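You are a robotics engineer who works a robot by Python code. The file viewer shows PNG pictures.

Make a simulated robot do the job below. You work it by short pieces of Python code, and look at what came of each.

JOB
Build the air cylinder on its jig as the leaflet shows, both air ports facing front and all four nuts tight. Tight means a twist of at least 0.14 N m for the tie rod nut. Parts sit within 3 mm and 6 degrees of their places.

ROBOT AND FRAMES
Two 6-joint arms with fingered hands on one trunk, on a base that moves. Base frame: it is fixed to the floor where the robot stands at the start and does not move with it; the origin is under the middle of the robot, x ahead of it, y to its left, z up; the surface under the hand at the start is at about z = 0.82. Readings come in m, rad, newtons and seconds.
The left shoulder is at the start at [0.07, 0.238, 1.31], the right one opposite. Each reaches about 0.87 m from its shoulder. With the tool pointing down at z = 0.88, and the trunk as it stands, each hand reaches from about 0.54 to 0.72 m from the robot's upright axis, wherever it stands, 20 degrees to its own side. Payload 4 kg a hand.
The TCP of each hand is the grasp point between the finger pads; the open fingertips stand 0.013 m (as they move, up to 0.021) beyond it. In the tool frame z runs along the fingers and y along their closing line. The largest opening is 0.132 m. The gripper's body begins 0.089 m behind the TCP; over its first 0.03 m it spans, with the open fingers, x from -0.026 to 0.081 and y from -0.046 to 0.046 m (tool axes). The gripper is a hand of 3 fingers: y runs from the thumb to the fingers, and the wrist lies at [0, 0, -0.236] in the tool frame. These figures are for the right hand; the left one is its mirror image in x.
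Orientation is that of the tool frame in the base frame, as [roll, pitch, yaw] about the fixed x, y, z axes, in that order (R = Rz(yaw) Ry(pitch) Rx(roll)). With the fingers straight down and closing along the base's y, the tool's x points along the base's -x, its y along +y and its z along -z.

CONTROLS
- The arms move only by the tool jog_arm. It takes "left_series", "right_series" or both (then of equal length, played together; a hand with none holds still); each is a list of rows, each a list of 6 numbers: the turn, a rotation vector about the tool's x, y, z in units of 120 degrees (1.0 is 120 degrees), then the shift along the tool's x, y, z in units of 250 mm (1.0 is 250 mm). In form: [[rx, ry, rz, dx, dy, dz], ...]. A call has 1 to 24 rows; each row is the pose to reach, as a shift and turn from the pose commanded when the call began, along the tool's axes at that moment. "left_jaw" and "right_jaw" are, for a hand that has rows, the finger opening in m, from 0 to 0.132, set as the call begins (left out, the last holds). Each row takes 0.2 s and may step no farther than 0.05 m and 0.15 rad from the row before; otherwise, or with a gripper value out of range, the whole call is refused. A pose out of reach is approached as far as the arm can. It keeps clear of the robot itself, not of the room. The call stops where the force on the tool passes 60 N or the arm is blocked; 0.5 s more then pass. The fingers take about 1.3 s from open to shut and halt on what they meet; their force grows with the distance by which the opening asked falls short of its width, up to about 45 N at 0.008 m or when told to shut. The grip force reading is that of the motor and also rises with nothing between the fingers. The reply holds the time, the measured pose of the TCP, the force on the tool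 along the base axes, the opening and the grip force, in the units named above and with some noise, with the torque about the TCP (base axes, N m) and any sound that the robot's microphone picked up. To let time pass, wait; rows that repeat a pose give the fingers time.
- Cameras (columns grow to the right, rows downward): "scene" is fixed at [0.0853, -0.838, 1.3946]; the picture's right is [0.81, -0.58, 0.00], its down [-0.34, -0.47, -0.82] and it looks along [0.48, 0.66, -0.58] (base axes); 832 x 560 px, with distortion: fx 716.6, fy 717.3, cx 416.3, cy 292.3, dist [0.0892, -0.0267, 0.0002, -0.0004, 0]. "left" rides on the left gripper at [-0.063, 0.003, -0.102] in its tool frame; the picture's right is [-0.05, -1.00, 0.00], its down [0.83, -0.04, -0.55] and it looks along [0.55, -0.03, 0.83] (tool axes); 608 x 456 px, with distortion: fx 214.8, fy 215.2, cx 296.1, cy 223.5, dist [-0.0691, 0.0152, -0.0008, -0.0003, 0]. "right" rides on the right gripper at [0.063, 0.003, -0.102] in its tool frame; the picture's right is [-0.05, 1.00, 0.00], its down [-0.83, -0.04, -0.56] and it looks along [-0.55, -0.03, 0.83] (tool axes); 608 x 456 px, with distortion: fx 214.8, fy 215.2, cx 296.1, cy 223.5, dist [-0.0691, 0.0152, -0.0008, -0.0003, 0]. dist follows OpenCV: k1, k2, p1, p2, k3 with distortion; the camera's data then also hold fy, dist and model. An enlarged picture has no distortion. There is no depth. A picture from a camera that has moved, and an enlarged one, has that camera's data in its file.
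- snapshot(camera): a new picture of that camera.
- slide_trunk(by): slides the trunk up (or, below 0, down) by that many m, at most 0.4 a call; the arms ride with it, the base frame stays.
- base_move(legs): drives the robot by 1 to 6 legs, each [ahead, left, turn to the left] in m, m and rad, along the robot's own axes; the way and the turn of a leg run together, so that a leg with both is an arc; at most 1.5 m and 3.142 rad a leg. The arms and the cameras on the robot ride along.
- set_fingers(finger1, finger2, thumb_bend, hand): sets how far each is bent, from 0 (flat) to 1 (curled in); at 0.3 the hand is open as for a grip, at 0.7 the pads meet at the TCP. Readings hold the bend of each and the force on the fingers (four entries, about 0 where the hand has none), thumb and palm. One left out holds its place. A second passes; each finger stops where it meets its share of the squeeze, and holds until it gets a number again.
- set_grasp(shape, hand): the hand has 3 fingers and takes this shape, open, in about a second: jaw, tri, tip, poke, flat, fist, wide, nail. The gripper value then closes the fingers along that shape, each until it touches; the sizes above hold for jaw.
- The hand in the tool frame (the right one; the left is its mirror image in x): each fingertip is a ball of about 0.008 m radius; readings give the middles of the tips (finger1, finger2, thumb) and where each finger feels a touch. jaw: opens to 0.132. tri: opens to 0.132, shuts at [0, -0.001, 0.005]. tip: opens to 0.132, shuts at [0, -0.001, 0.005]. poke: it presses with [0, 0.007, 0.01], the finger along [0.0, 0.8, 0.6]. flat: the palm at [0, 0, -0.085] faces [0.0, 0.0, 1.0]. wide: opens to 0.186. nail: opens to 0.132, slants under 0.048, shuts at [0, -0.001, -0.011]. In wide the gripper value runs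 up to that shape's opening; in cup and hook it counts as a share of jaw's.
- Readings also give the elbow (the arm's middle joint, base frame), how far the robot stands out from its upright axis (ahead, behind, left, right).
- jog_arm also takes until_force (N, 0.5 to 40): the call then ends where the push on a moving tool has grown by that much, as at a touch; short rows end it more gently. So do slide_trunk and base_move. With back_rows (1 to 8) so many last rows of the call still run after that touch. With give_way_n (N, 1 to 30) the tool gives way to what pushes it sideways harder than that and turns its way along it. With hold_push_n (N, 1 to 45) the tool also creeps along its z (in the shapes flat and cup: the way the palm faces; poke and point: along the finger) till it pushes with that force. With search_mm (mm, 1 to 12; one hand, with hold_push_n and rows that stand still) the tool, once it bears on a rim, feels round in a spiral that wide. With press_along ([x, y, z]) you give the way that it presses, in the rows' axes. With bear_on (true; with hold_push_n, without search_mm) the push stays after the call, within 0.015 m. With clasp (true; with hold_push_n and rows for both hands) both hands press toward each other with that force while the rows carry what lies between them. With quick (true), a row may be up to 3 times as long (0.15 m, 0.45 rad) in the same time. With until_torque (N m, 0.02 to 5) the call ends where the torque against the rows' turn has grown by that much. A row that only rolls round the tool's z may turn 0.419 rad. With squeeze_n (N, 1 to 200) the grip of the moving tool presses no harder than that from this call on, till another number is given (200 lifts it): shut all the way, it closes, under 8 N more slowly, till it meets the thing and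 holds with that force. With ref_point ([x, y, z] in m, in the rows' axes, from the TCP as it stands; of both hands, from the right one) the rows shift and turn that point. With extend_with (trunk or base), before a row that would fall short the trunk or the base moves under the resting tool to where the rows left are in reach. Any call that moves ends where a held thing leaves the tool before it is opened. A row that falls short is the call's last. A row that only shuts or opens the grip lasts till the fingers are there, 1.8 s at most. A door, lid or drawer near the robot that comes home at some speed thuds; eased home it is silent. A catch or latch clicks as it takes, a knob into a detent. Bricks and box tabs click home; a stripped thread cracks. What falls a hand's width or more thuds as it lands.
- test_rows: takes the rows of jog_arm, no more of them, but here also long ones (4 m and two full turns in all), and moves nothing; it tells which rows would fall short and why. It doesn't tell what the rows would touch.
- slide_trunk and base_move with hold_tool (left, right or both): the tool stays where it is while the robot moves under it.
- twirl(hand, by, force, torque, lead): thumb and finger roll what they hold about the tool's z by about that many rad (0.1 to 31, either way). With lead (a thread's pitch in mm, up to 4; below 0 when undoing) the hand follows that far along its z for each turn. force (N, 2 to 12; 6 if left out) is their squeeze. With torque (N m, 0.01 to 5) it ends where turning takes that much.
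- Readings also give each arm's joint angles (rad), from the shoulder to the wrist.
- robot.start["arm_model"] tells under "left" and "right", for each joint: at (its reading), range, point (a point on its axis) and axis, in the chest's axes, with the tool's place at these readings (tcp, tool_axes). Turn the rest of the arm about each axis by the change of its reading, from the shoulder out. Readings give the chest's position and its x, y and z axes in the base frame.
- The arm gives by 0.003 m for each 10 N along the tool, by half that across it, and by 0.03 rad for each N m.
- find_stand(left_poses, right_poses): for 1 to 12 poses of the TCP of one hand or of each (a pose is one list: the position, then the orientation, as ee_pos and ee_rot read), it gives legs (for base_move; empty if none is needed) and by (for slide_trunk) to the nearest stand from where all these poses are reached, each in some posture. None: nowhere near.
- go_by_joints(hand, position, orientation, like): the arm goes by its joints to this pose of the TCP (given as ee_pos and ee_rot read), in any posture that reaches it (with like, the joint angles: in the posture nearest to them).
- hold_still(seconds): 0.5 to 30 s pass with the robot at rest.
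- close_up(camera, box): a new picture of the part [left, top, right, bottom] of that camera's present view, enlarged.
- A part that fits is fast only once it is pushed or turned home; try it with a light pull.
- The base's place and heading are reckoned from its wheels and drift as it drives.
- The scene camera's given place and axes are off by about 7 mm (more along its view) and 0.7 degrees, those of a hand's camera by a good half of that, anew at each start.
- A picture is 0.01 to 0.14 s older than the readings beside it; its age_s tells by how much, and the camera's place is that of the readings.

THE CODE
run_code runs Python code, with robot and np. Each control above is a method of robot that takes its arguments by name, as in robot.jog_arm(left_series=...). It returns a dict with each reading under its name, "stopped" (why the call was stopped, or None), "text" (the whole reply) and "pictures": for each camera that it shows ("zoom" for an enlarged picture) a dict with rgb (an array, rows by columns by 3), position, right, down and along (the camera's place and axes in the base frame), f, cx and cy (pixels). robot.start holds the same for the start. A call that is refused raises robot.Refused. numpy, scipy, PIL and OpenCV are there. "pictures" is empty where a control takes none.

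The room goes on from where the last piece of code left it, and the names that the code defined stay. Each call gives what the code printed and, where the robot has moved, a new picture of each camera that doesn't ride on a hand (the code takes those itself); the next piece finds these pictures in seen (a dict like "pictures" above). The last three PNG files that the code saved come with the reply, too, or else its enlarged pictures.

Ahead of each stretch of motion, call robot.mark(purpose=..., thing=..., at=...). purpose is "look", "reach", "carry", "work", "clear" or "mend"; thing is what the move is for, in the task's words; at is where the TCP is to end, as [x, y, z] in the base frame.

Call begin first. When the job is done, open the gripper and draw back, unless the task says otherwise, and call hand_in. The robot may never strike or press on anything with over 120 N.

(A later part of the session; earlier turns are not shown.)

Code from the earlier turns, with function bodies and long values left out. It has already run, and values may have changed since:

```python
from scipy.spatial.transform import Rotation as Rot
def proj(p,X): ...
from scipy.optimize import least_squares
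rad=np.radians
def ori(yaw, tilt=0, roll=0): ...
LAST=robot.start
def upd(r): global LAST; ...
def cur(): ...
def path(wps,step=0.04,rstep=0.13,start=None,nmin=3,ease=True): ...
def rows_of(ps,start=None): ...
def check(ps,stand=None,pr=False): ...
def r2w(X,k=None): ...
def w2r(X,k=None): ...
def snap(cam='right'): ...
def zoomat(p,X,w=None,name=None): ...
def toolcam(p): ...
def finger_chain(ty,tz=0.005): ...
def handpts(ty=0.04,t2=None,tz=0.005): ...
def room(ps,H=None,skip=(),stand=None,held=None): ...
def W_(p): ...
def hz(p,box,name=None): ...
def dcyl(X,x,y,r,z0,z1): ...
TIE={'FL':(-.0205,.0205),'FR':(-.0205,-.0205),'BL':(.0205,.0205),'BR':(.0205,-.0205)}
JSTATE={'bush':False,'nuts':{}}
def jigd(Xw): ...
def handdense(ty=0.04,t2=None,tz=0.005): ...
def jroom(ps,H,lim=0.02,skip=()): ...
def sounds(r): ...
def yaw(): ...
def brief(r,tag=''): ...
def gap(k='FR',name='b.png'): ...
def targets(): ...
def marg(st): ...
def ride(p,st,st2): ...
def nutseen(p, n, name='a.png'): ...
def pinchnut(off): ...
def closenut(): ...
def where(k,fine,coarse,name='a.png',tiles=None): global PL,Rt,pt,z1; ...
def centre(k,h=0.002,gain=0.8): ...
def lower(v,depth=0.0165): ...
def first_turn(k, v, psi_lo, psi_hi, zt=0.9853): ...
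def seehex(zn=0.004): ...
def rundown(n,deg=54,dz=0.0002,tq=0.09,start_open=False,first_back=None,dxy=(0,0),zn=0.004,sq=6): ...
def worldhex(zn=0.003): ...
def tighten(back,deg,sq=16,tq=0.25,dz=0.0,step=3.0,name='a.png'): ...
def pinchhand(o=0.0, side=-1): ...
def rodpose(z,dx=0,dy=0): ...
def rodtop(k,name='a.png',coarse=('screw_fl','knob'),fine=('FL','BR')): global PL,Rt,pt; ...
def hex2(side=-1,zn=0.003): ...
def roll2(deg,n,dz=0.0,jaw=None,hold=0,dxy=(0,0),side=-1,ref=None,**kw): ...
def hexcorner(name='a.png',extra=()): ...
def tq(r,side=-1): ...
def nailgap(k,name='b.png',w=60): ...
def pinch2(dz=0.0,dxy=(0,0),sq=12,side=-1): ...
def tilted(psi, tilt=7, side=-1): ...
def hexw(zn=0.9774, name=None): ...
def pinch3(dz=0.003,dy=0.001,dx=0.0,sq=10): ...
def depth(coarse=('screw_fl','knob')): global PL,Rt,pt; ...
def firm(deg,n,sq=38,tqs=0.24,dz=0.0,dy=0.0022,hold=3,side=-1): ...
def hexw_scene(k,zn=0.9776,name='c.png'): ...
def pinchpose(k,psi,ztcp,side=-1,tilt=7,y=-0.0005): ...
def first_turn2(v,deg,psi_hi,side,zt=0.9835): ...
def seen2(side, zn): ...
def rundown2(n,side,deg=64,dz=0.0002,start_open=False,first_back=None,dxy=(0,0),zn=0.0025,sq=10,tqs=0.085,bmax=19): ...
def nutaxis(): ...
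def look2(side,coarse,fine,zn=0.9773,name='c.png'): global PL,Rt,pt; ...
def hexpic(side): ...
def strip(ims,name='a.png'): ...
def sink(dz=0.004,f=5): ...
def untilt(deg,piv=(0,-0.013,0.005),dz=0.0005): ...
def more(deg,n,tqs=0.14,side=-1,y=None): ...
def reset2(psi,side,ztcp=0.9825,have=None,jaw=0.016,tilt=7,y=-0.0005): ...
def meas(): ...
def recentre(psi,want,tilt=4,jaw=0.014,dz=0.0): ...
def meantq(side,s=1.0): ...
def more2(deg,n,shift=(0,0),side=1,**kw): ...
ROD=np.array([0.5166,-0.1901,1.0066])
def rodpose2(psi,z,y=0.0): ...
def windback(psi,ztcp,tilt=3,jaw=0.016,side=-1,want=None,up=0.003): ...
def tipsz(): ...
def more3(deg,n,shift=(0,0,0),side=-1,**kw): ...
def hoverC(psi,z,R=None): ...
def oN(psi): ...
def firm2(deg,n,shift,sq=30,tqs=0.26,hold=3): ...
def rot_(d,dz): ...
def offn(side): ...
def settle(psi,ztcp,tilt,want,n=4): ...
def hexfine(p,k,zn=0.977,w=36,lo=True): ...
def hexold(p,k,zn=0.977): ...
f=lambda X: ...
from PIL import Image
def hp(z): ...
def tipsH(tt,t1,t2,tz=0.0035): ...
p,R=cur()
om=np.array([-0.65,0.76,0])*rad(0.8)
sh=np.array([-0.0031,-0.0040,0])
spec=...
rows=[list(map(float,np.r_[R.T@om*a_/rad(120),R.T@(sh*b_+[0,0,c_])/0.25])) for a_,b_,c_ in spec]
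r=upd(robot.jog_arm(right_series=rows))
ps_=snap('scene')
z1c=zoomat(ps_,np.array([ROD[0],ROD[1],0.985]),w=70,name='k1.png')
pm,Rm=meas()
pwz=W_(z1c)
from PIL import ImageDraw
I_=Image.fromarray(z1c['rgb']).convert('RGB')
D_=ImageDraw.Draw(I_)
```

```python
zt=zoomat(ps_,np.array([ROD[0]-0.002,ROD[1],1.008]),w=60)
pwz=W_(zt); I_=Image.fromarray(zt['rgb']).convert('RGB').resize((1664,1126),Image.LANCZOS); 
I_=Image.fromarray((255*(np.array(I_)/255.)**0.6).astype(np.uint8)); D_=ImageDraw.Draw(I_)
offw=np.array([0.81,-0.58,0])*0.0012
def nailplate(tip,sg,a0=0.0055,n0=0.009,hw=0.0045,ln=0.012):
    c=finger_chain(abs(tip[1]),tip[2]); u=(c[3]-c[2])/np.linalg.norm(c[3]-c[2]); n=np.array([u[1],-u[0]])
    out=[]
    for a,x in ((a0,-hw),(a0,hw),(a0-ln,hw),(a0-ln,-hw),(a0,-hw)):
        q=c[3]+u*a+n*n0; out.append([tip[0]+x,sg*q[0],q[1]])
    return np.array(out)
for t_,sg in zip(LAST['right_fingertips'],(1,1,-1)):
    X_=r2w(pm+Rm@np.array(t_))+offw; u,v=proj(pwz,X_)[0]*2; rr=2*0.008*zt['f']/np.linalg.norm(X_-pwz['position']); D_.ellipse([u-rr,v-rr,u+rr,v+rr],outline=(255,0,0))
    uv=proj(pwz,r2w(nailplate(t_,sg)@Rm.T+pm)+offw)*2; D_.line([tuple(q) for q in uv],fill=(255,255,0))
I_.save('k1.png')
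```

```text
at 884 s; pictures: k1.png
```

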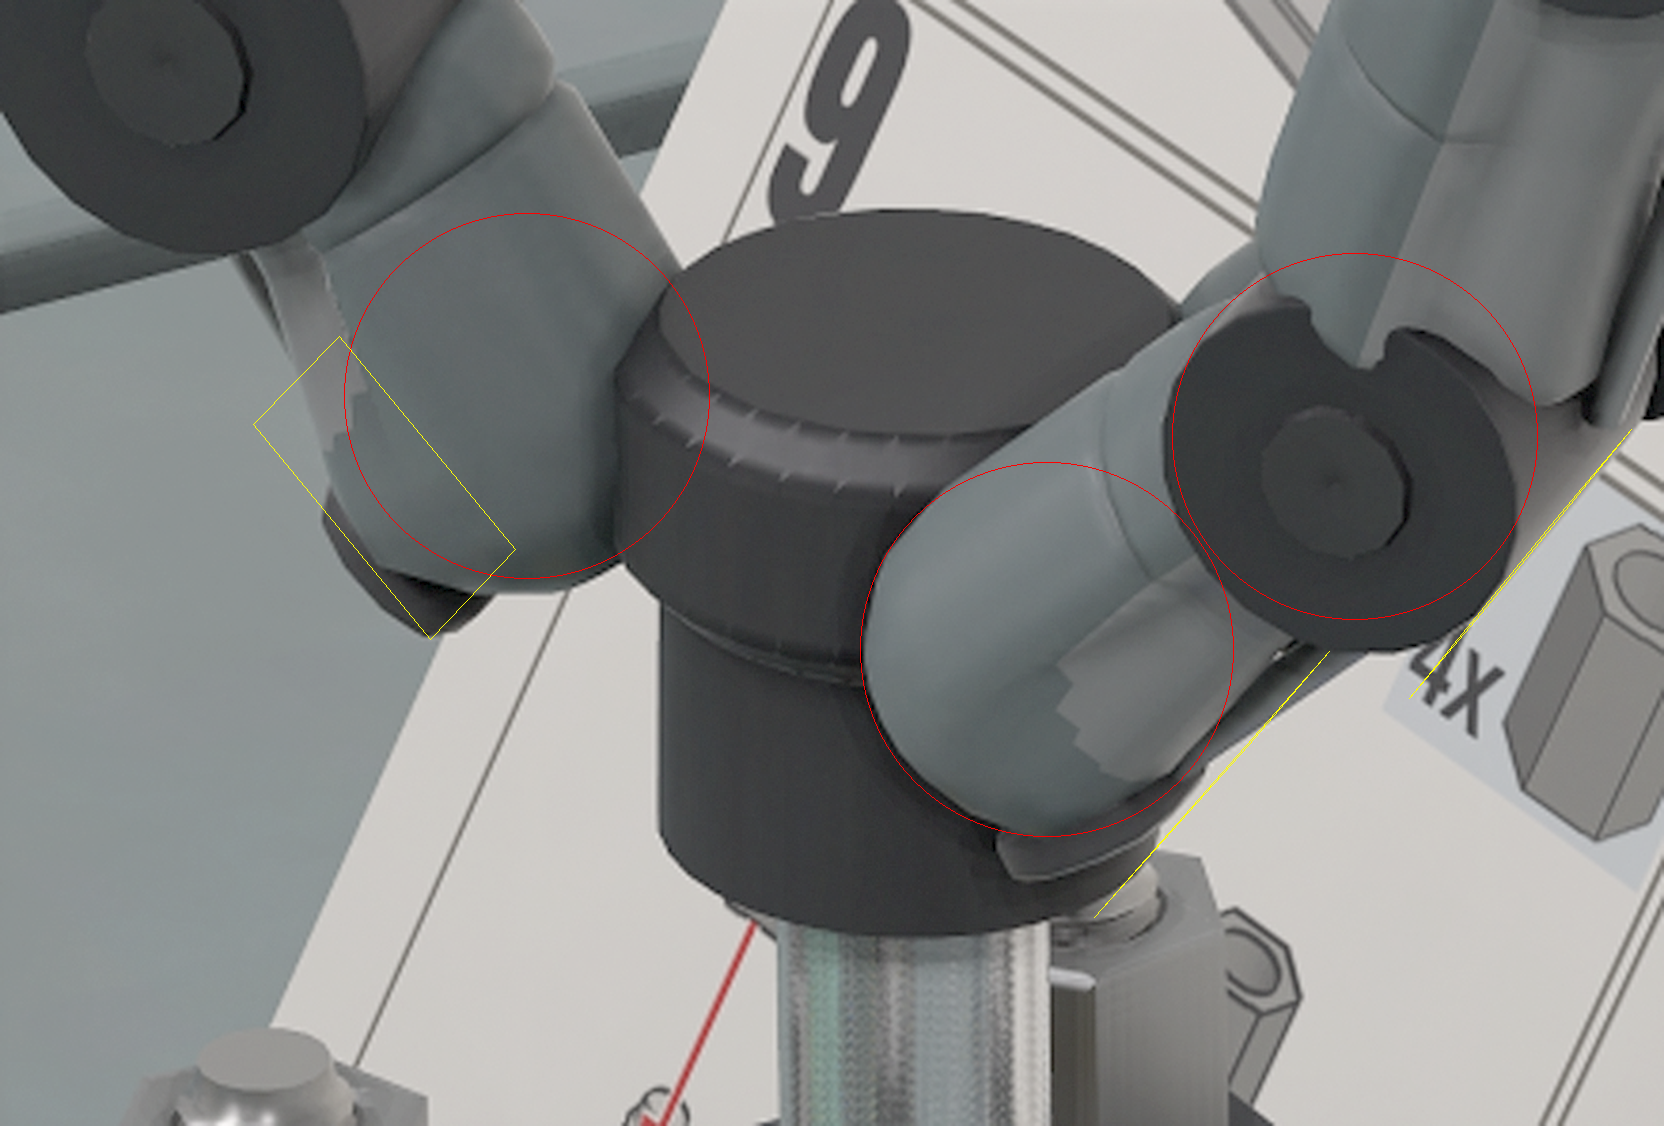

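```python
p,R=cur()
rows=[list(map(float,np.r_[0,0,0,R.T@(np.array([-0.0025,-0.0006,0.0015])*s_)/0.25])) for s_ in (0.6,1,1)]
r=upd(robot.jog_arm(right_series=rows)); brief(r,'ease'); print(r['right_ee_pos'])
ps_=snap('scene'); z1d=zoomat(ps_,np.array([ROD[0],ROD[1],0.985]),w=70,name='k1.png')
cmd=np.array([0.5133-0.0025,-0.2021-0.0006,1.0129+0.0015])
goal=np.array([0.5133,-0.2002,0.9940]); Rg=ori(202)
robot.mark(purpose='mend',thing='bushing',at=[float(v) for v in goal])
from scipy.spatial.transform import Slerp
sl=Slerp([0,1],Rot.from_matrix([R,Rg]))
ps=[(np.r_[cmd[:2]+(goal-cmd)[:2]*a_,cmd[2]+(goal-cmd)[2]*b_],sl(c_).as_matrix()) for a_,b_,c_ in ((0.3,-0.05,0),(0.8,0,0.1),(1,0.2,0.4),(1,0.5,0.75),(1,0.8,1),(1,1,1))]
r=upd(robot.jog_arm(right_series=rows_of(ps,(cmd,R)),right_jaw=0.028,squeeze_n=3,until_force=6)); brief(r,'down'); print(r['right_ee_pos'],r['right_ee_rot'],r['right_fingertips'])
ps_=snap('scene'); z1e=zoomat(ps_,np.array([ROD[0],ROD[1],0.985]),w=70,name='k2.png')
ph=snap('right'); hz(ph,[220,120,380,240],'k3.png')
```

```text
ease t 884.2 yaw 212 z 1.0164 F [1.5, 1.5, 3.8] Tz 0.03 op 0.02 ff [16.9, 15.0, 26.9]  
[0.5106, -0.2008, 1.0164]
down t 886.0 yaw 202 z 0.9943 F [-0.2, -1.1, 0.5] Tz 0.04 op 0.0287 ff [0.0, 0.0, 1.8]  
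[0.5124, -0.2009, 0.9943] [-3.139, 0.001, 0.389] [[0.0119, 0.0214, 0.0043], [-0.0123, 0.0221, 0.0054], [0.0, -0.022, 0.004]]
at 886 s; pictures: scene, k1.png, k2.png, k3.png
```

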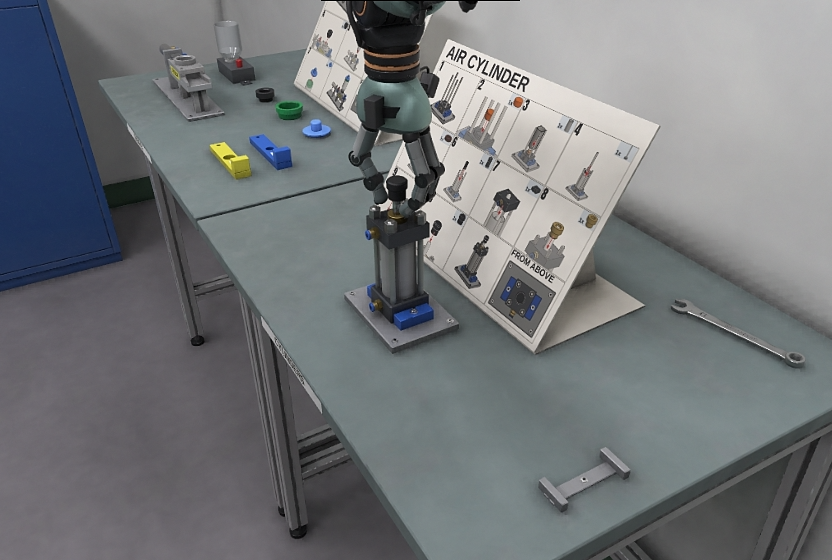

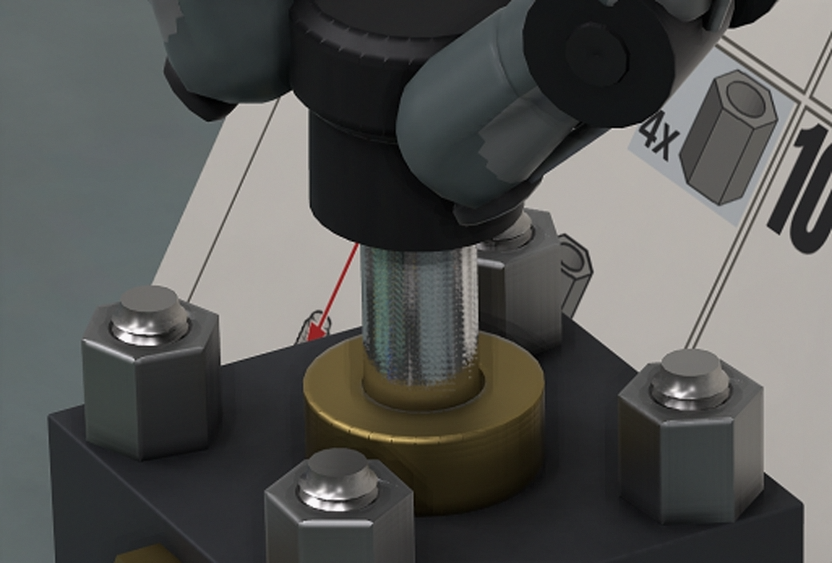

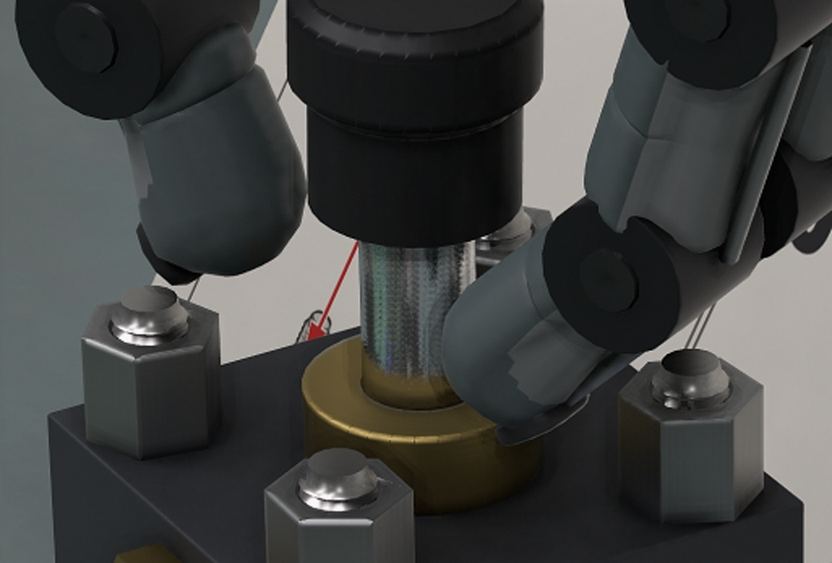

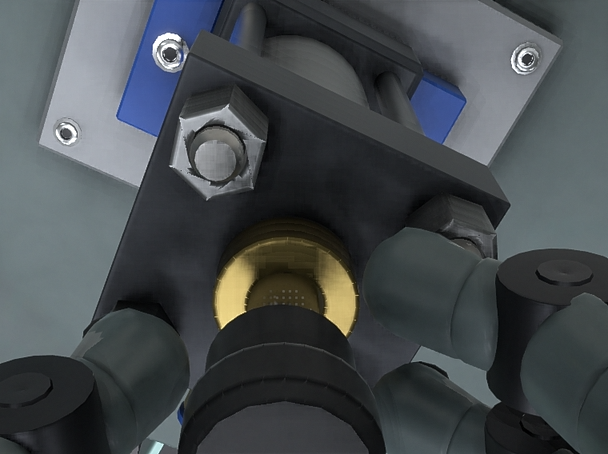

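```python
zq_=hz(ph,[220,120,380,240]); tc=toolcam(zq_); pm,Rm=meas()
# flange top ring fitted to edge points
pts=[(215,297),(222,270),(245,246),(285,236),(325,245),(350,272),(358,300),(352,330),(221,325)]
def f_(x):
    a_=np.linspace(0,2*np.pi,400); X_=np.c_[x[0]+0.0125*np.cos(a_),x[1]+0.0125*np.sin(a_),np.full(400,x[2])]; uv=proj(tc,X_)
    return np.r_[[np.linalg.norm(uv-q,axis=1).min() for q in pts],(x[2]-0.0203)/0.0004]
s_=least_squares(f_,[0,0.003,0.0203],x_scale=0.001,diff_step=1e-2); print(s_.x,np.round(s_.fun,1))
I_=Image.fromarray(zq_['rgb']).convert('RGB').resize((1216,908)); D_=ImageDraw.Draw(I_); a_=np.linspace(0,2*np.pi,80)
for x in (s_.x,[0,0.0028,0.0203]):
    uv=proj(tc,np.c_[x[0]+0.0125*np.cos(a_),x[1]+0.0125*np.sin(a_),np.full(80,x[2])])*2; D_.line([tuple(q) for q in uv],fill=(255,0,0) if x is s_.x else (0,255,0))
for t_ in LAST['right_fingertips']:
    u,v=proj(tc,np.array(t_))[0]*2; rr=2*0.008*zq_['f']/np.linalg.norm(np.array(t_)-tc['position']); D_.ellipse([u-rr,v-rr,u+rr,v+rr],outline=(0,255,255))
I_.save('k1.png'); print(LAST.get('right_touch'))
```

```text
[0.0004 0.0015 0.0208] [1.6 0.1 1.  0.6 0.5 1.8 1.8 0.4 2.2 1.4]
[None, None, [-0.0056, -0.0252, 0.0136]]
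at 886 s; pictures: k1.png
```

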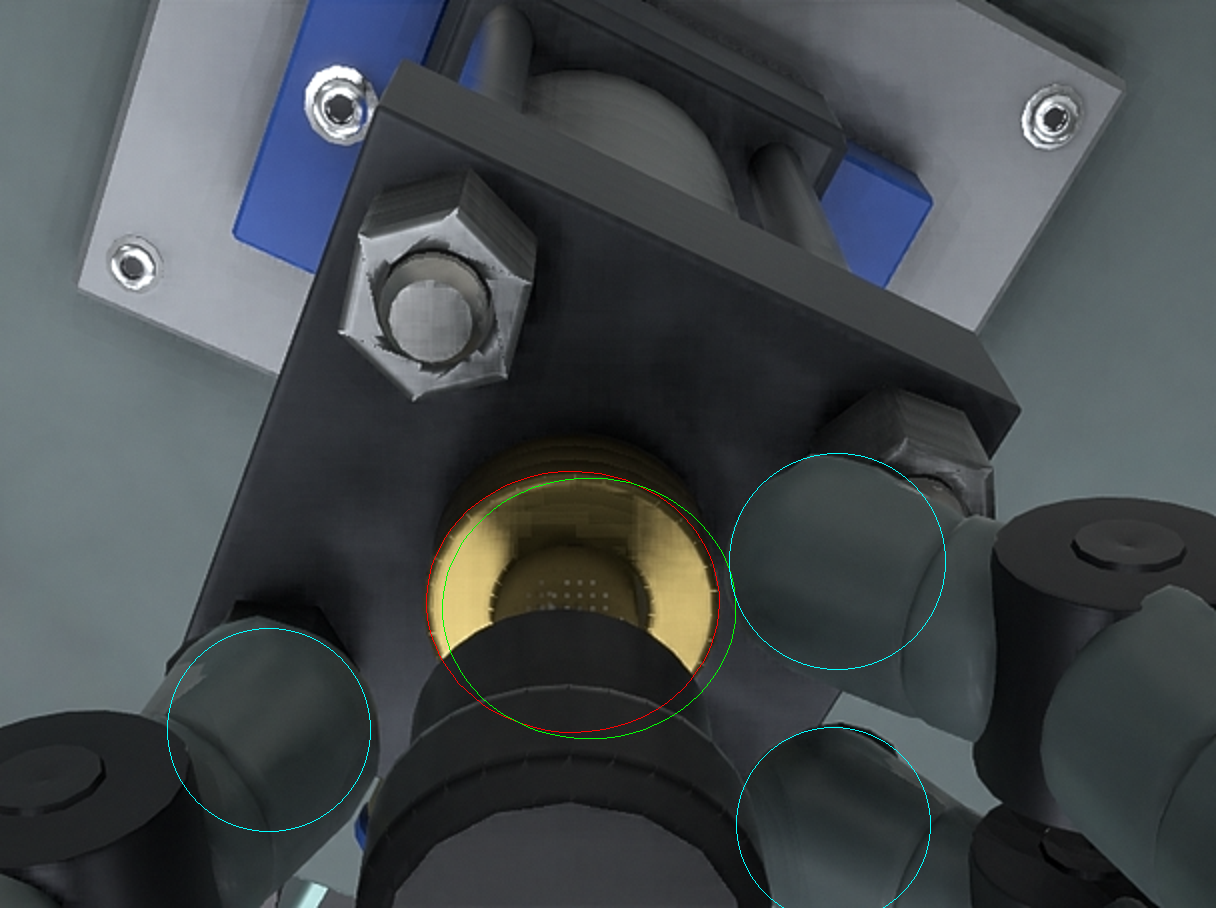

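```python
p,R=cur()
robot.mark(purpose='mend',thing='bushing',at=[float(v) for v in p+R@np.array([0.0003,-0.0017,0])+[0,0,-0.008]])
zs_=[0.0015,0.0035,0.0045,0.0052]+list(0.006+0.0014*np.arange(0,13))
rows=[]
for i,z_ in enumerate(zs_):
    a_=min(1,i/2.0); ld=max(0,(z_-0.0065)/0.011)
    v=np.array([0.0003,-0.0017,0])*a_+R.T@(np.array([0.0005,-0.001,0])*min(ld,1.2)+[0,0,-z_])
    rows.append([0,0,0,*map(float,v/0.25)])
r=upd(robot.jog_arm(right_series=rows,right_jaw=0.003,squeeze_n=3,until_force=23))
print(r['text'][r['text'].find('right_ee_pos'):])
ps_=snap('scene'); z1f=zoomat(ps_,np.array([ROD[0],ROD[1],0.985]),w=70,name='k1.png')
ph=snap('right'); hz(ph,[220,120,380,240],'k2.png')
```

```text
right_ee_pos: [0.5131, -0.1996, 0.9874]
right_ee_rot: [3.14, 0.0, 0.387]
right_force: [0.5, -0.2, 5.9]
right_ft_torque: [-0.08, -0.09, -0.02]
right_opening: 0.0071
right_grasp_force: 3.1
right_shape: tip
right_bend: [0.69, 0.7, 0.68]
right_finger forces: [5.7, 0.9, 0.0, 0.0, 1.7, 0.0]
right_fingertips: [[0.0116, 0.01, 0.0044], [-0.0121, 0.0098, 0.0035], [-0.0002, -0.0114, 0.0038]]
right_touch: [[0.0086, 0.0074, 0.0119], [-0.0089, 0.008, 0.013], [-0.0004, -0.0036, 0.0009]]
right_joint angles: [-0.283, 1.077, 0.0, 1.518, -2.053, 1.262, -0.611]
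right_elbow: [0.4196, -0.4839, 1.3343]
right joints allow a turn about the tool's z of: [3.491, -2.269]
trunk travel left (down, up): [-0.934, 0.006]
robot x, y, heading: [-0.1026, -0.4484, 1.394]
stands out: [0.744, 0.271, 0.321, 0.643]
chest position: [-0.1006, -0.4479, 1.4871]
chest axes: [[0.1734, 0.9848, -0.0019], [-0.9848, 0.1734, 0.0006], [0.0009, 0.0018, 1.0]]
heard: snap
stopped in row 15 (right hand): the force on the tool changed by as much as was asked; the commanded pose now lies on the row's line, as far along as the tool got
at 890 s; pictures: scene, k1.png, k2.png
```

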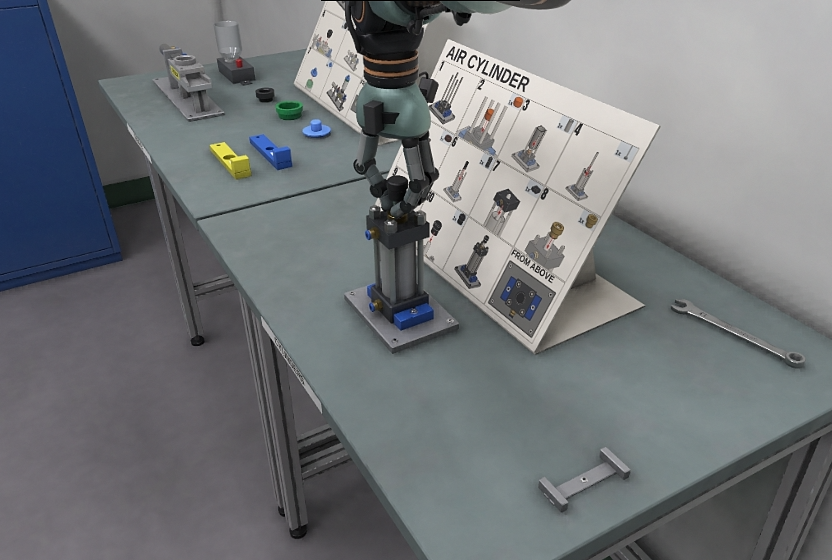

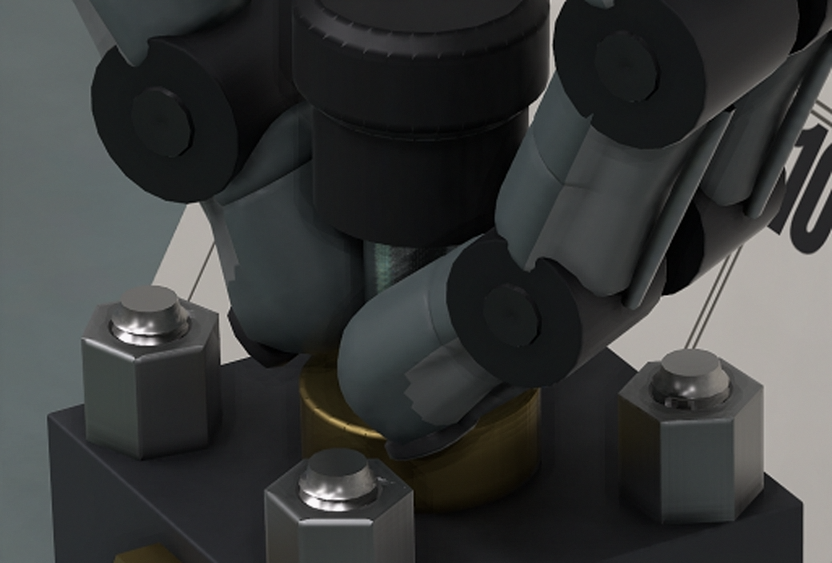

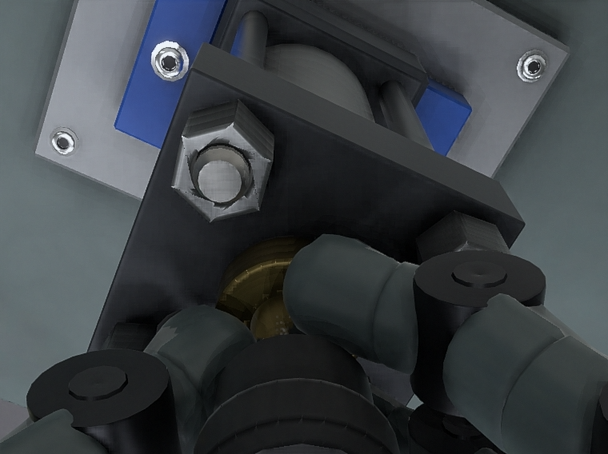

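```python
def fullH(op):
    ty=op/2+0.008; H_=list(tipsH(ty,ty,ty,0.004))
    for x,sg in ((0.0117,1),(-0.0122,1),(0,-1)):
        for o_,h_ in ((-0.001,0.0098),(0.001,0.0095),(0.0032,0.0091),(0.005,0.0078),(0.0065,0.0065)):
            for w_x in (-0.0052,-0.0026,0,0.0026,0.0052): H_.append([x+w_x,sg*(ty+o_),0.004+h_,0.0005])
    return np.array(H_)
FH={}
def clr(op,psi,z_,rx,ry,det=False):
    op=round(op,4)
    if op not in FH: FH[op]=fullH(op)
    H_=FH[op]; Rg=ori(psi); g=w2r(ROD)-Rg@np.array([rx,ry,0]); g[2]=z_
    Xw=r2w(H_[:,:3]@Rg.T+g); o={k:(v-H_[:,3]).min() for k,v in jigd(Xw).items() if k in('FL','FR','BL','BR','nFL','nFR','nBL','nBR')}
    X_=Xw-[ROD[0],ROD[1],0]; o['knob']=min((dcyl(X_,0,0,.0107,.9945,1.01)-H_[:,3]).min(),(dcyl(X_,0,0,.013,1.008,1.019)-H_[:,3]).min())
    k=min(o,key=o.get)
    return (k,round(o[k]*1000,1)) if det else o[k]
print('check earlier touch',clr(0.028,202,0.9943,0.0004,0.0015,True),'now',clr(0.006,202,0.9874,0,0.003,True))
import itertools
best=[]
for op1,op2 in itertools.product((0.0105,0.012,0.014),(0.018,0.02,0.022,0.024)):
    c0=clr(op1,202,0.9874,0,0.003)
    b1=max((min(clr(op1,ps1,z_,rx,ry),clr(op2,ps1,z_,rx,ry)),ps1,z_,rx,ry) for ps1 in (194,198,202) for z_ in (0.989,0.990,0.991,0.992,0.993) for rx in (0,) for ry in (0.001,0.002,0.003))
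    b2=max((min(clr(op2,b1[1],z_,0,ry),clr(0.036,b1[1],z_,0,ry)),z_,ry) for z_ in (0.994,0.996,0.997,0.998,1.0,1.002) for ry in (0.001,0.002,0.003))
    print(op1,op2,'c0 %.1f'%(c0*1000),np.round(b1,4),np.round(b2,4))
```

```text
check earlier touch ('FL', np.float64(0.4)) now ('nFL', np.float64(-0.0))
0.0105 0.018 c0 -0.7 [  0.0002 194.       0.99     0.       0.002 ] [0.0004 0.996  0.002 ]
0.0105 0.02 c0 -0.7 [  0.0001 198.       0.991    0.       0.002 ] [0.0011 0.996  0.002 ]
0.0105 0.022 c0 -0.7 [ -0.    198.      0.991   0.      0.002] [0.0017 0.997  0.002 ]
0.0105 0.024 c0 -0.7 [ -0.0002 198.       0.991    0.       0.002 ] [0.0026 0.997  0.002 ]
0.012 0.018 c0 -1.3 [  0.0005 194.       0.991    0.       0.002 ] [0.0004 0.996  0.002 ]
0.012 0.02 c0 -1.3 [  0.0003 198.       0.991    0.       0.002 ] [0.0011 0.996  0.002 ]
0.012 0.022 c0 -1.3 [  0.    194.      0.991   0.      0.003] [0.0017 0.997  0.002 ]
0.012 0.024 c0 -1.3 [ -0.0001 194.       0.991    0.       0.003 ] [0.0026 0.997  0.002 ]
0.014 0.018 c0 -1.9 [  0.0008 194.       0.992    0.       0.002 ] [0.0004 0.996  0.002 ]
0.014 0.02 c0 -1.9 [  0.0008 194.       0.992    0.       0.002 ] [0.0011 0.996  0.002 ]
0.014 0.022 c0 -1.9 [  0.0008 198.       0.992    0.       0.002 ] [0.0017 0.997  0.002 ]
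0.014 0.024 c0 -1.9 [  0.0002 198.       0.992    0.       0.003 ] [0.0026 0.997  0.002 ]
at 890 s; pictures: none, as the robot has not moved
```

```python
p,R=cur()
pB_=np.array([p[0],p[1]-0.001,0.9975]); RB_=ori(198)
for end,psi in (([0.43,-0.16,1.12],198),([0.42,-0.15,1.10],190),([0.40,-0.16,1.10],198),([0.38,-0.15,1.10],185)):
    ps=path([(pB_+[0,0,0.022],RB_),(pB_+[-0.012,0.005,0.05],RB_),(np.array(end),ori(psi))],start=(pB_,RB_),step=0.03)
    print(end,psi,len(ps),check(ps))
    for ty in (0.035,0.048): 
        H_=handdense(ty); dk=min((dcyl(r2w(H_[:,:3]@b.T+a)-[ROD[0],ROD[1],0],0,0,.013,.99,1.0195)-H_[:,3]).min() for a,b in ps)
        print('  ',ty,room([(pB_,RB_)]+ps,handpts(ty)),jroom([(pB_,RB_)]+ps,H_,lim=0.01),'knob',round(dk,4))
    print('  ',robot.test_rows(right_series=rows_of(ps))['text'][:300])
```

```text
[0.43, -0.16, 1.12] 198 8 [0.75, 0.77, 0.68, -1.0, -1.0, -1.0, -1.0, 0.58]
   0.035 {} {'FL': (0.007, 0), 'BR': (0.0047, 0), 'nFL': (0.0081, 0), 'nBR': (0.0073, 0)} knob 0.0131
   0.048 {} {} knob 0.0251
   right hand would fall short: row 4, 5, 6, 7, 8 (row 4: the arm can't take that pose from this posture; short by 0.019 m and 0.0 rad; another posture of the arm reaches the last pose; with extend_with the robot looks for a place from which the rows are in reach)
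right fingertips at the last pose, as 
[0.42, -0.15, 1.1] 190 8 [0.75, 0.76, 0.69, -1.0, 0.7, 0.64, 0.51, 0.45]
   0.035 {} {'FL': (0.007, 0), 'BR': (0.0047, 0), 'nFL': (0.0081, 0), 'nBR': (0.0073, 0)} knob 0.0133
   0.048 {} {} knob 0.0253
   right hand would fall short: row 4, 5 (row 4: the arm can't take that pose from this posture; short by 0.011 m and 0.017 rad; another posture of the arm reaches the last pose; with extend_with the robot looks for a place from which the rows are in reach)
right fingertips at the last pose, as now ben
[0.4, -0.16, 1.1] 198 8 [0.75, 0.75, 0.67, -1.0, -1.0, 0.59, 0.54, 0.5]
   0.035 {} {'FL': (0.007, 0), 'BR': (0.0047, 0), 'nFL': (0.0081, 0), 'nBR': (0.0073, 0)} knob 0.0138
   0.048 {} {} knob 0.0251
   right hand would fall short: row 4, 5, 6 (row 4: the arm can't take that pose from this posture; short by 0.019 m and 0.0 rad; another posture of the arm reaches the last pose; with extend_with the robot looks for a place from which the rows are in reach)
right fingertips at the last pose, as now be
[0.38, -0.15, 1.1] 185 9 [0.75, 0.76, 0.69, -1.0, -1.0, 0.61, 0.54, 0.4, 0.34]
   0.035 {} {'FL': (0.007, 0), 'BR': (0.0047, 0), 'nFL': (0.0081, 0), 'nBR': (0.0073, 0)} knob 0.0137
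   0.048 {} {} knob 0.0253
   right hand would fall short: row 4, 5 (row 4: the arm can't take that pose from this posture; short by 0.01 m and 0.017 rad; another posture of the arm reaches the last pose; with extend_with the robot looks for a place from which the rows are in reach)
right fingertips at the last pose, as now bent
at 890 s; pictures: scene
```

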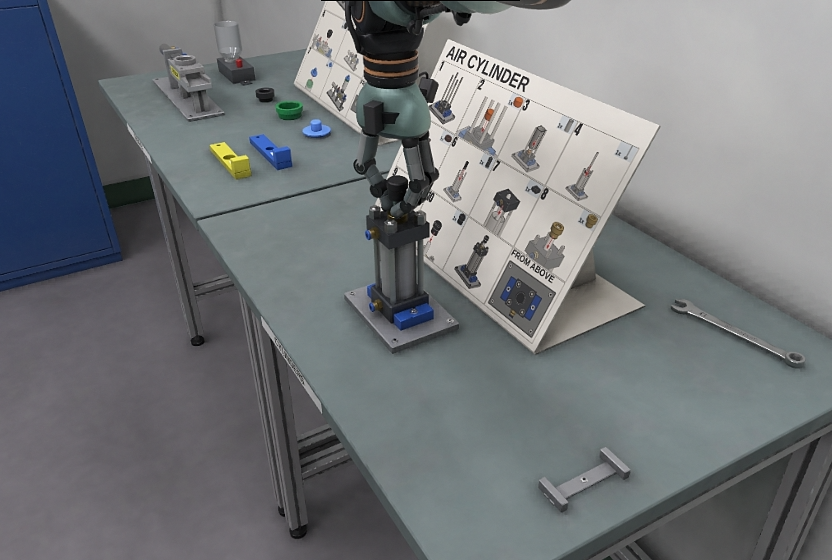

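```python
for wps in ([([0.505,-0.198,1.016],198),([0.46,-0.178,1.04],196),([0.38,-0.14,1.07],190)],[([0.505,-0.198,1.016],198),([0.46,-0.185,1.035],196),([0.38,-0.16,1.06],190)]):
    psC=path([(np.array(a),ori(b)) for a,b in wps],start=(pB_,RB_),step=0.03)
    print(len(psC),check(psC))
    dense_=path([(np.array(a),ori(b)) for a,b in wps],start=(pB_,RB_),step=0.005)
    H_=handdense(0.053); dk=min((dcyl(r2w(H_[:,:3]@b.T+a)-[ROD[0],ROD[1],0],0,0,.013,.99,1.0195)-H_[:,3]).min() for a,b in dense_)
    print('  ',room([(pB_,RB_)]+psC,handpts(0.053)),jroom([(pB_,RB_)]+dense_,H_,lim=0.02),'knob',round(dk,4))
    print('  ',robot.test_rows(right_series=rows_of(psC))['text'][:200])
```

```text
8 [0.75, 0.74, 0.68, 0.6, 0.51, 0.4, 0.33, 0.3]
   {} {'FL': (0.0191, 0), 'BR': (0.0163, 0), 'nFL': (0.0177, 0), 'nBR': (0.0152, 0)} knob 0.0148
   every row is in reach
right fingertips at the last pose, as now bent (base frame): [[0.393, -0.147, 1.063], [0.37, -0.151, 1.063], [0.378, -0.128, 1.063]]
8 [0.75, 0.75, 0.71, 0.66, 0.59, 0.5, 0.43, 0.4]
   {} {'FL': (0.0191, 0), 'BR': (0.0163, 0), 'nFL': (0.0177, 0), 'nBR': (0.0152, 0)} knob 0.0173
   every row is in reach
right fingertips at the last pose, as now bent (base frame): [[0.393, -0.167, 1.053], [0.37, -0.171, 1.053], [0.378, -0.148, 1.053]]
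at 890 s; pictures: scene
```

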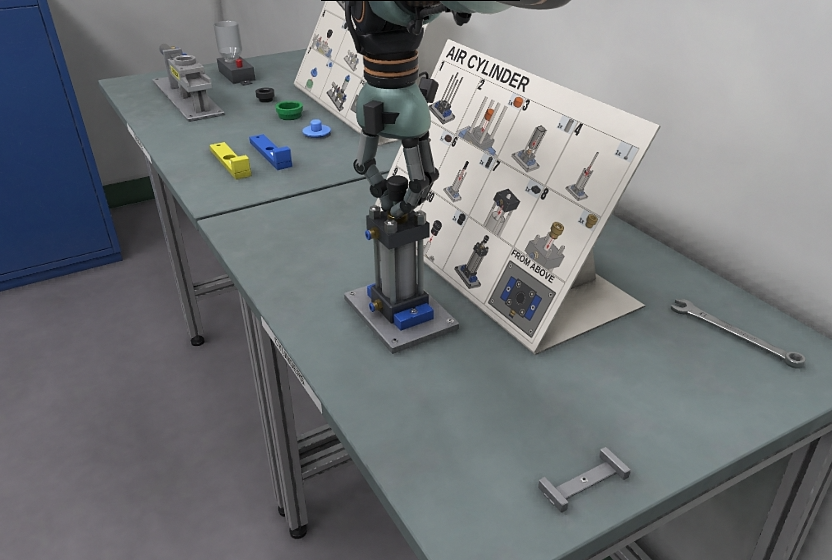

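```python
p,R=cur()
robot.mark(purpose='clear',thing='bushing',at=[0.38,-0.16,1.06])
cmd=p+[0.0,-0.0004,-0.0028]
pA_=p+R@np.array([0,0.0009,0]); pA_[2]=0.9906
sl=Slerp([0,1],Rot.from_matrix([R,RB_]))
ps=[(cmd+(pA_-cmd)*s_,sl(c_).as_matrix()) for s_,c_ in ((0.75,0.3),(1,1))]
r=upd(robot.jog_arm(right_series=rows_of(ps,(cmd,R)),right_jaw=0.0105)); brief(r,'A'); print(r['right_ee_pos'],r.get('right_touch'))
assert not r.get('heard') and not r['stopped'] and abs(r['right_ee_pos'][2]-0.9906)<0.002
pB_=np.r_[pA_[:2],0.9985]
ps=[(pA_+(pB_-pA_)*s_,RB_) for s_ in (0.75,1)]
r=upd(robot.jog_arm(right_series=rows_of(ps,(pA_,RB_)),right_jaw=0.021)); brief(r,'B'); print(r['right_ee_pos'],r.get('right_touch'))
ps_=snap('scene'); z1g=zoomat(ps_,np.array([ROD[0],ROD[1],0.985]),w=70,name='k1.png')
```

```text
A t 890.5 yaw 198 z 0.9900 F [0.3, 0.2, -0.4] Tz 0.02 op 0.0088 ff [0.3, 0.0, 0.6]  
[0.5122, -0.1998, 0.99] [[0.0056, 0.0067, 0.0047], None, [0.0001, -0.0078, -0.0047]]
B t 891.8 yaw 198 z 0.9963 F [0.0, 0.0, -0.3] Tz 0.0 op 0.0209 ff [0.0, 0.0, 0.0]  
[0.5126, -0.2002, 0.9963] None
at 892 s; pictures: scene, k1.png
```

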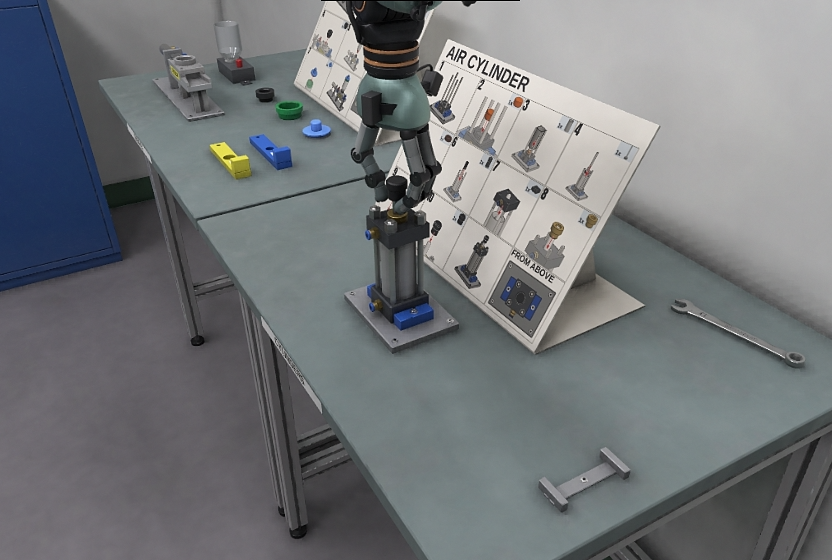

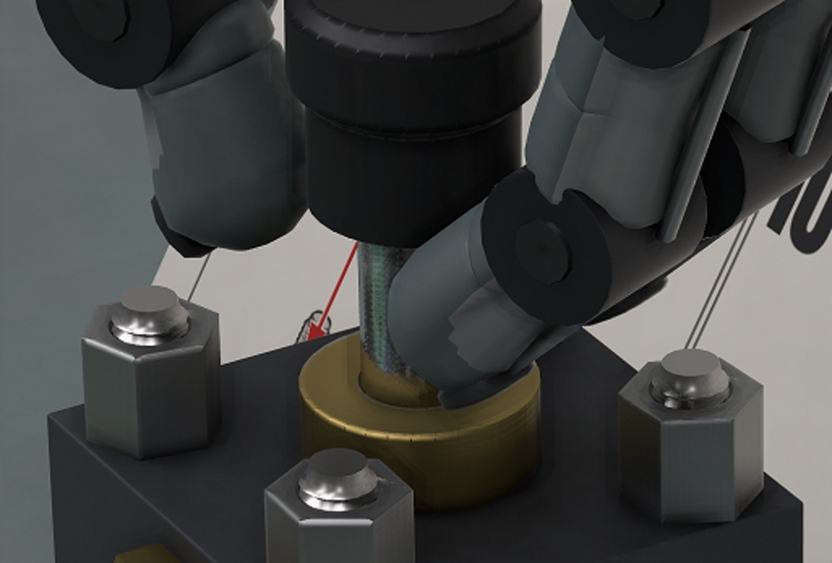

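```python
p,R=cur()
p1_=p+[0,0,0.018]
r=upd(robot.jog_arm(right_series=rows_of([(p+[0,0,0.008],R),(p1_,R)],(p,R)),right_jaw=0.036)); brief(r,'C1')
assert not r.get('heard') and not r['stopped']
psC=path([(np.array([0.50,-0.199,1.024]),ori(198)),(np.array([0.46,-0.187,1.039]),ori(196)),(np.array([0.38,-0.16,1.06]),ori(190))],start=(p1_,R),step=0.03)
r=upd(robot.jog_arm(right_series=rows_of(psC,(p1_,R)),right_jaw=0.1)); brief(r,'C2'); print(r['right_ee_pos'])
ps_=snap('scene')
for k in ('FR','BR','FL','BL'): print(k,hexfine(ps_,k)[0])
zA=zoomat(ps_,np.array([ROD[0],ROD[1],0.988]),w=80,name='k1.png')
zB=zoomat(ps_,np.array([ROD[0],ROD[1],0.92]),w=260,name='k2.png')
ph=snap('right'); Image.fromarray(ph['rgb']).resize((1216,912),Image.LANCZOS).save('k3.png')
```

```text
C1 t 892.6 yaw 198 z 1.0169 F [0.2, -0.8, 0.0] Tz -0.01 op 0.0355 ff [0.0, 0.0, 0.0]  
C2 t 895.0 yaw 190 z 1.0637 F [0.7, 0.2, -0.9] Tz -0.03 op 0.0973 ff [0.0, 0.0, 0.0]  
[0.38, -0.1606, 1.0637]
FR 23.5
BR 29.0
FL 46.0
BL 4.0
at 895 s; pictures: scene, k1.png, k2.png, k3.png
```

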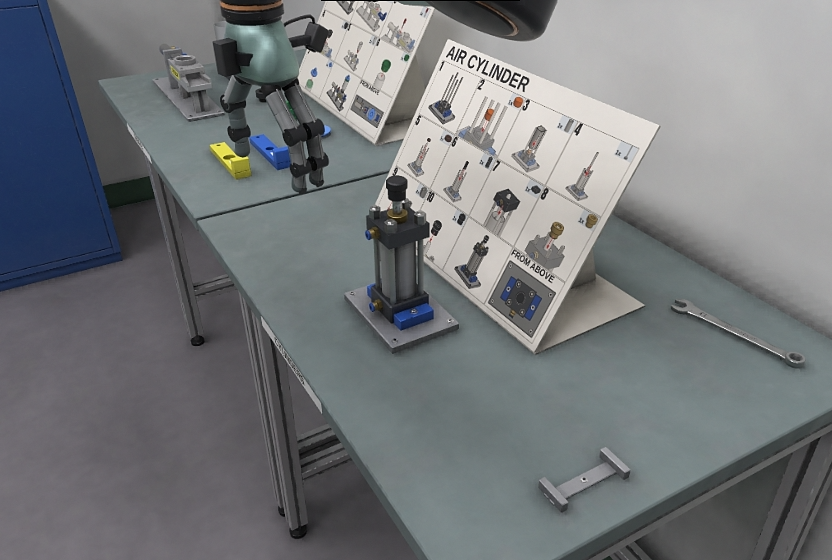

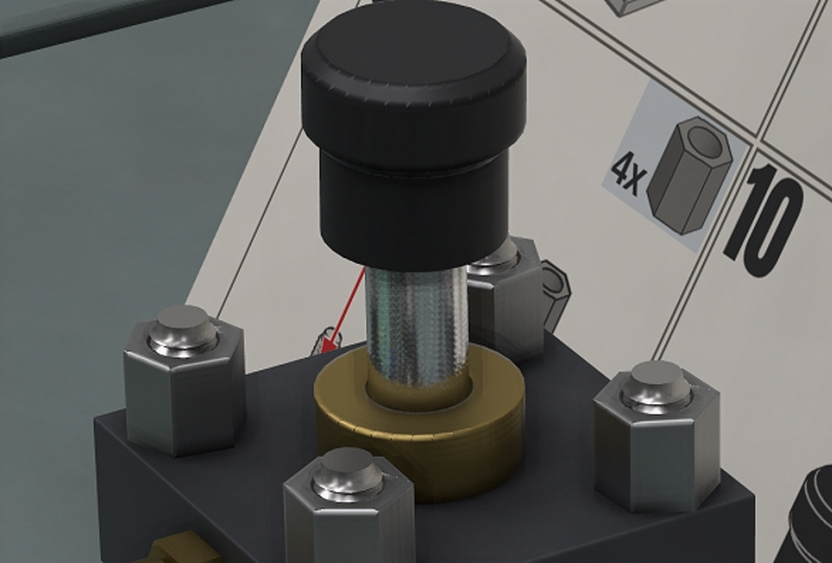

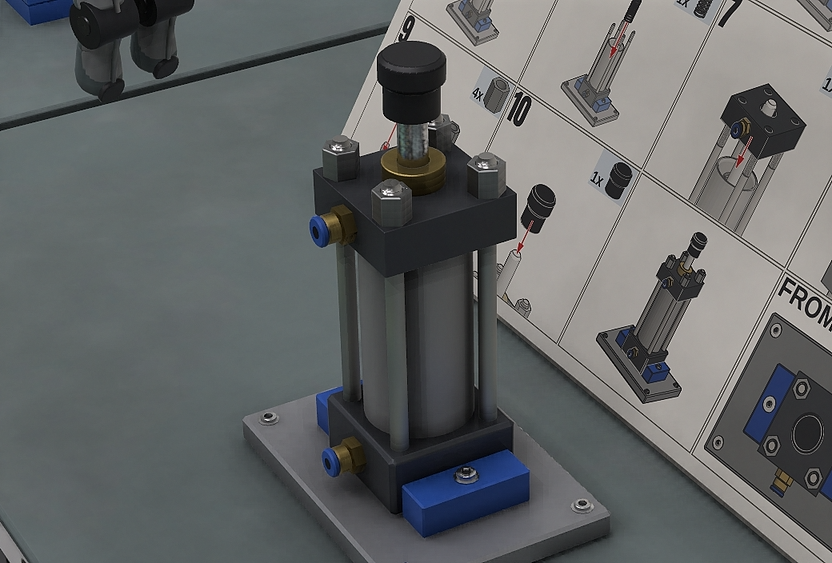

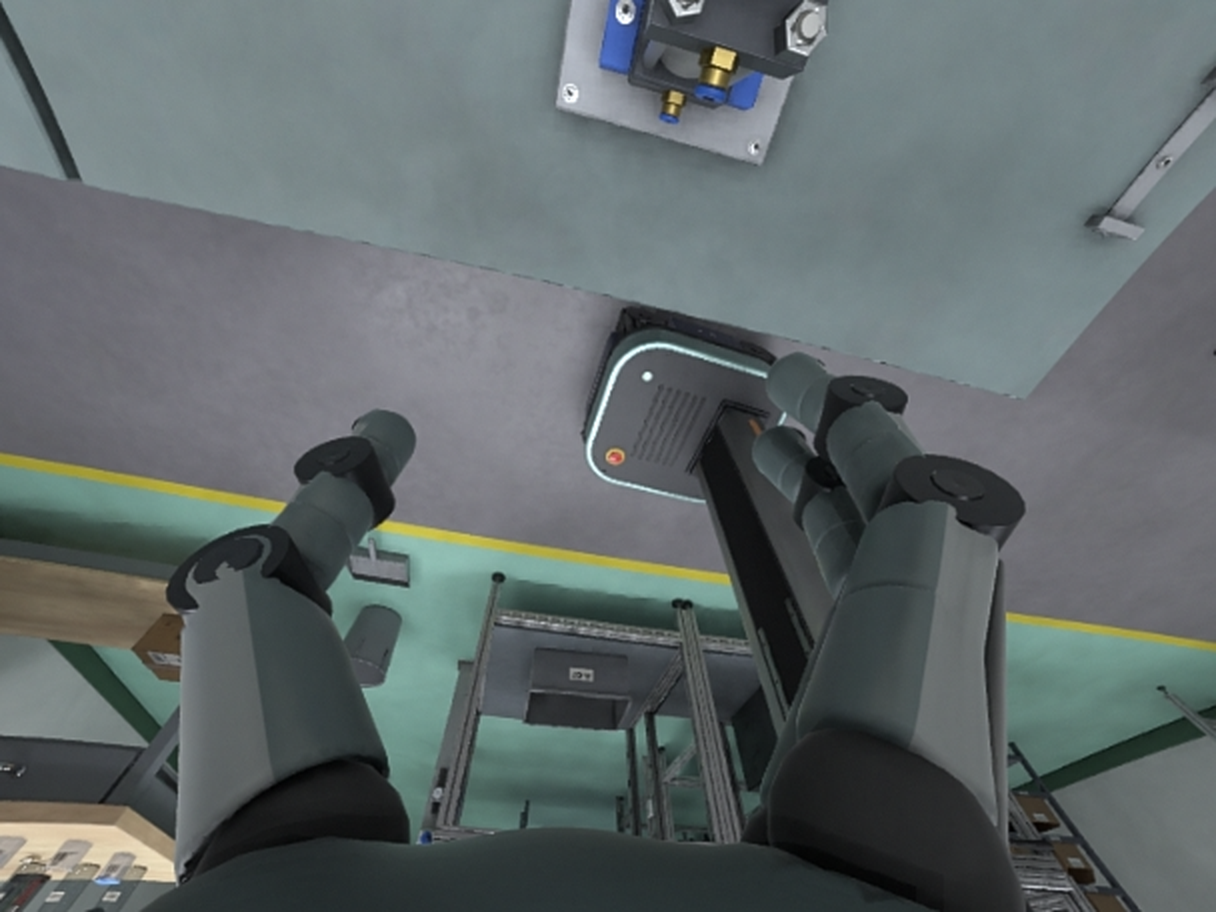

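Request:
hand_in()

```text
Handed in.
```

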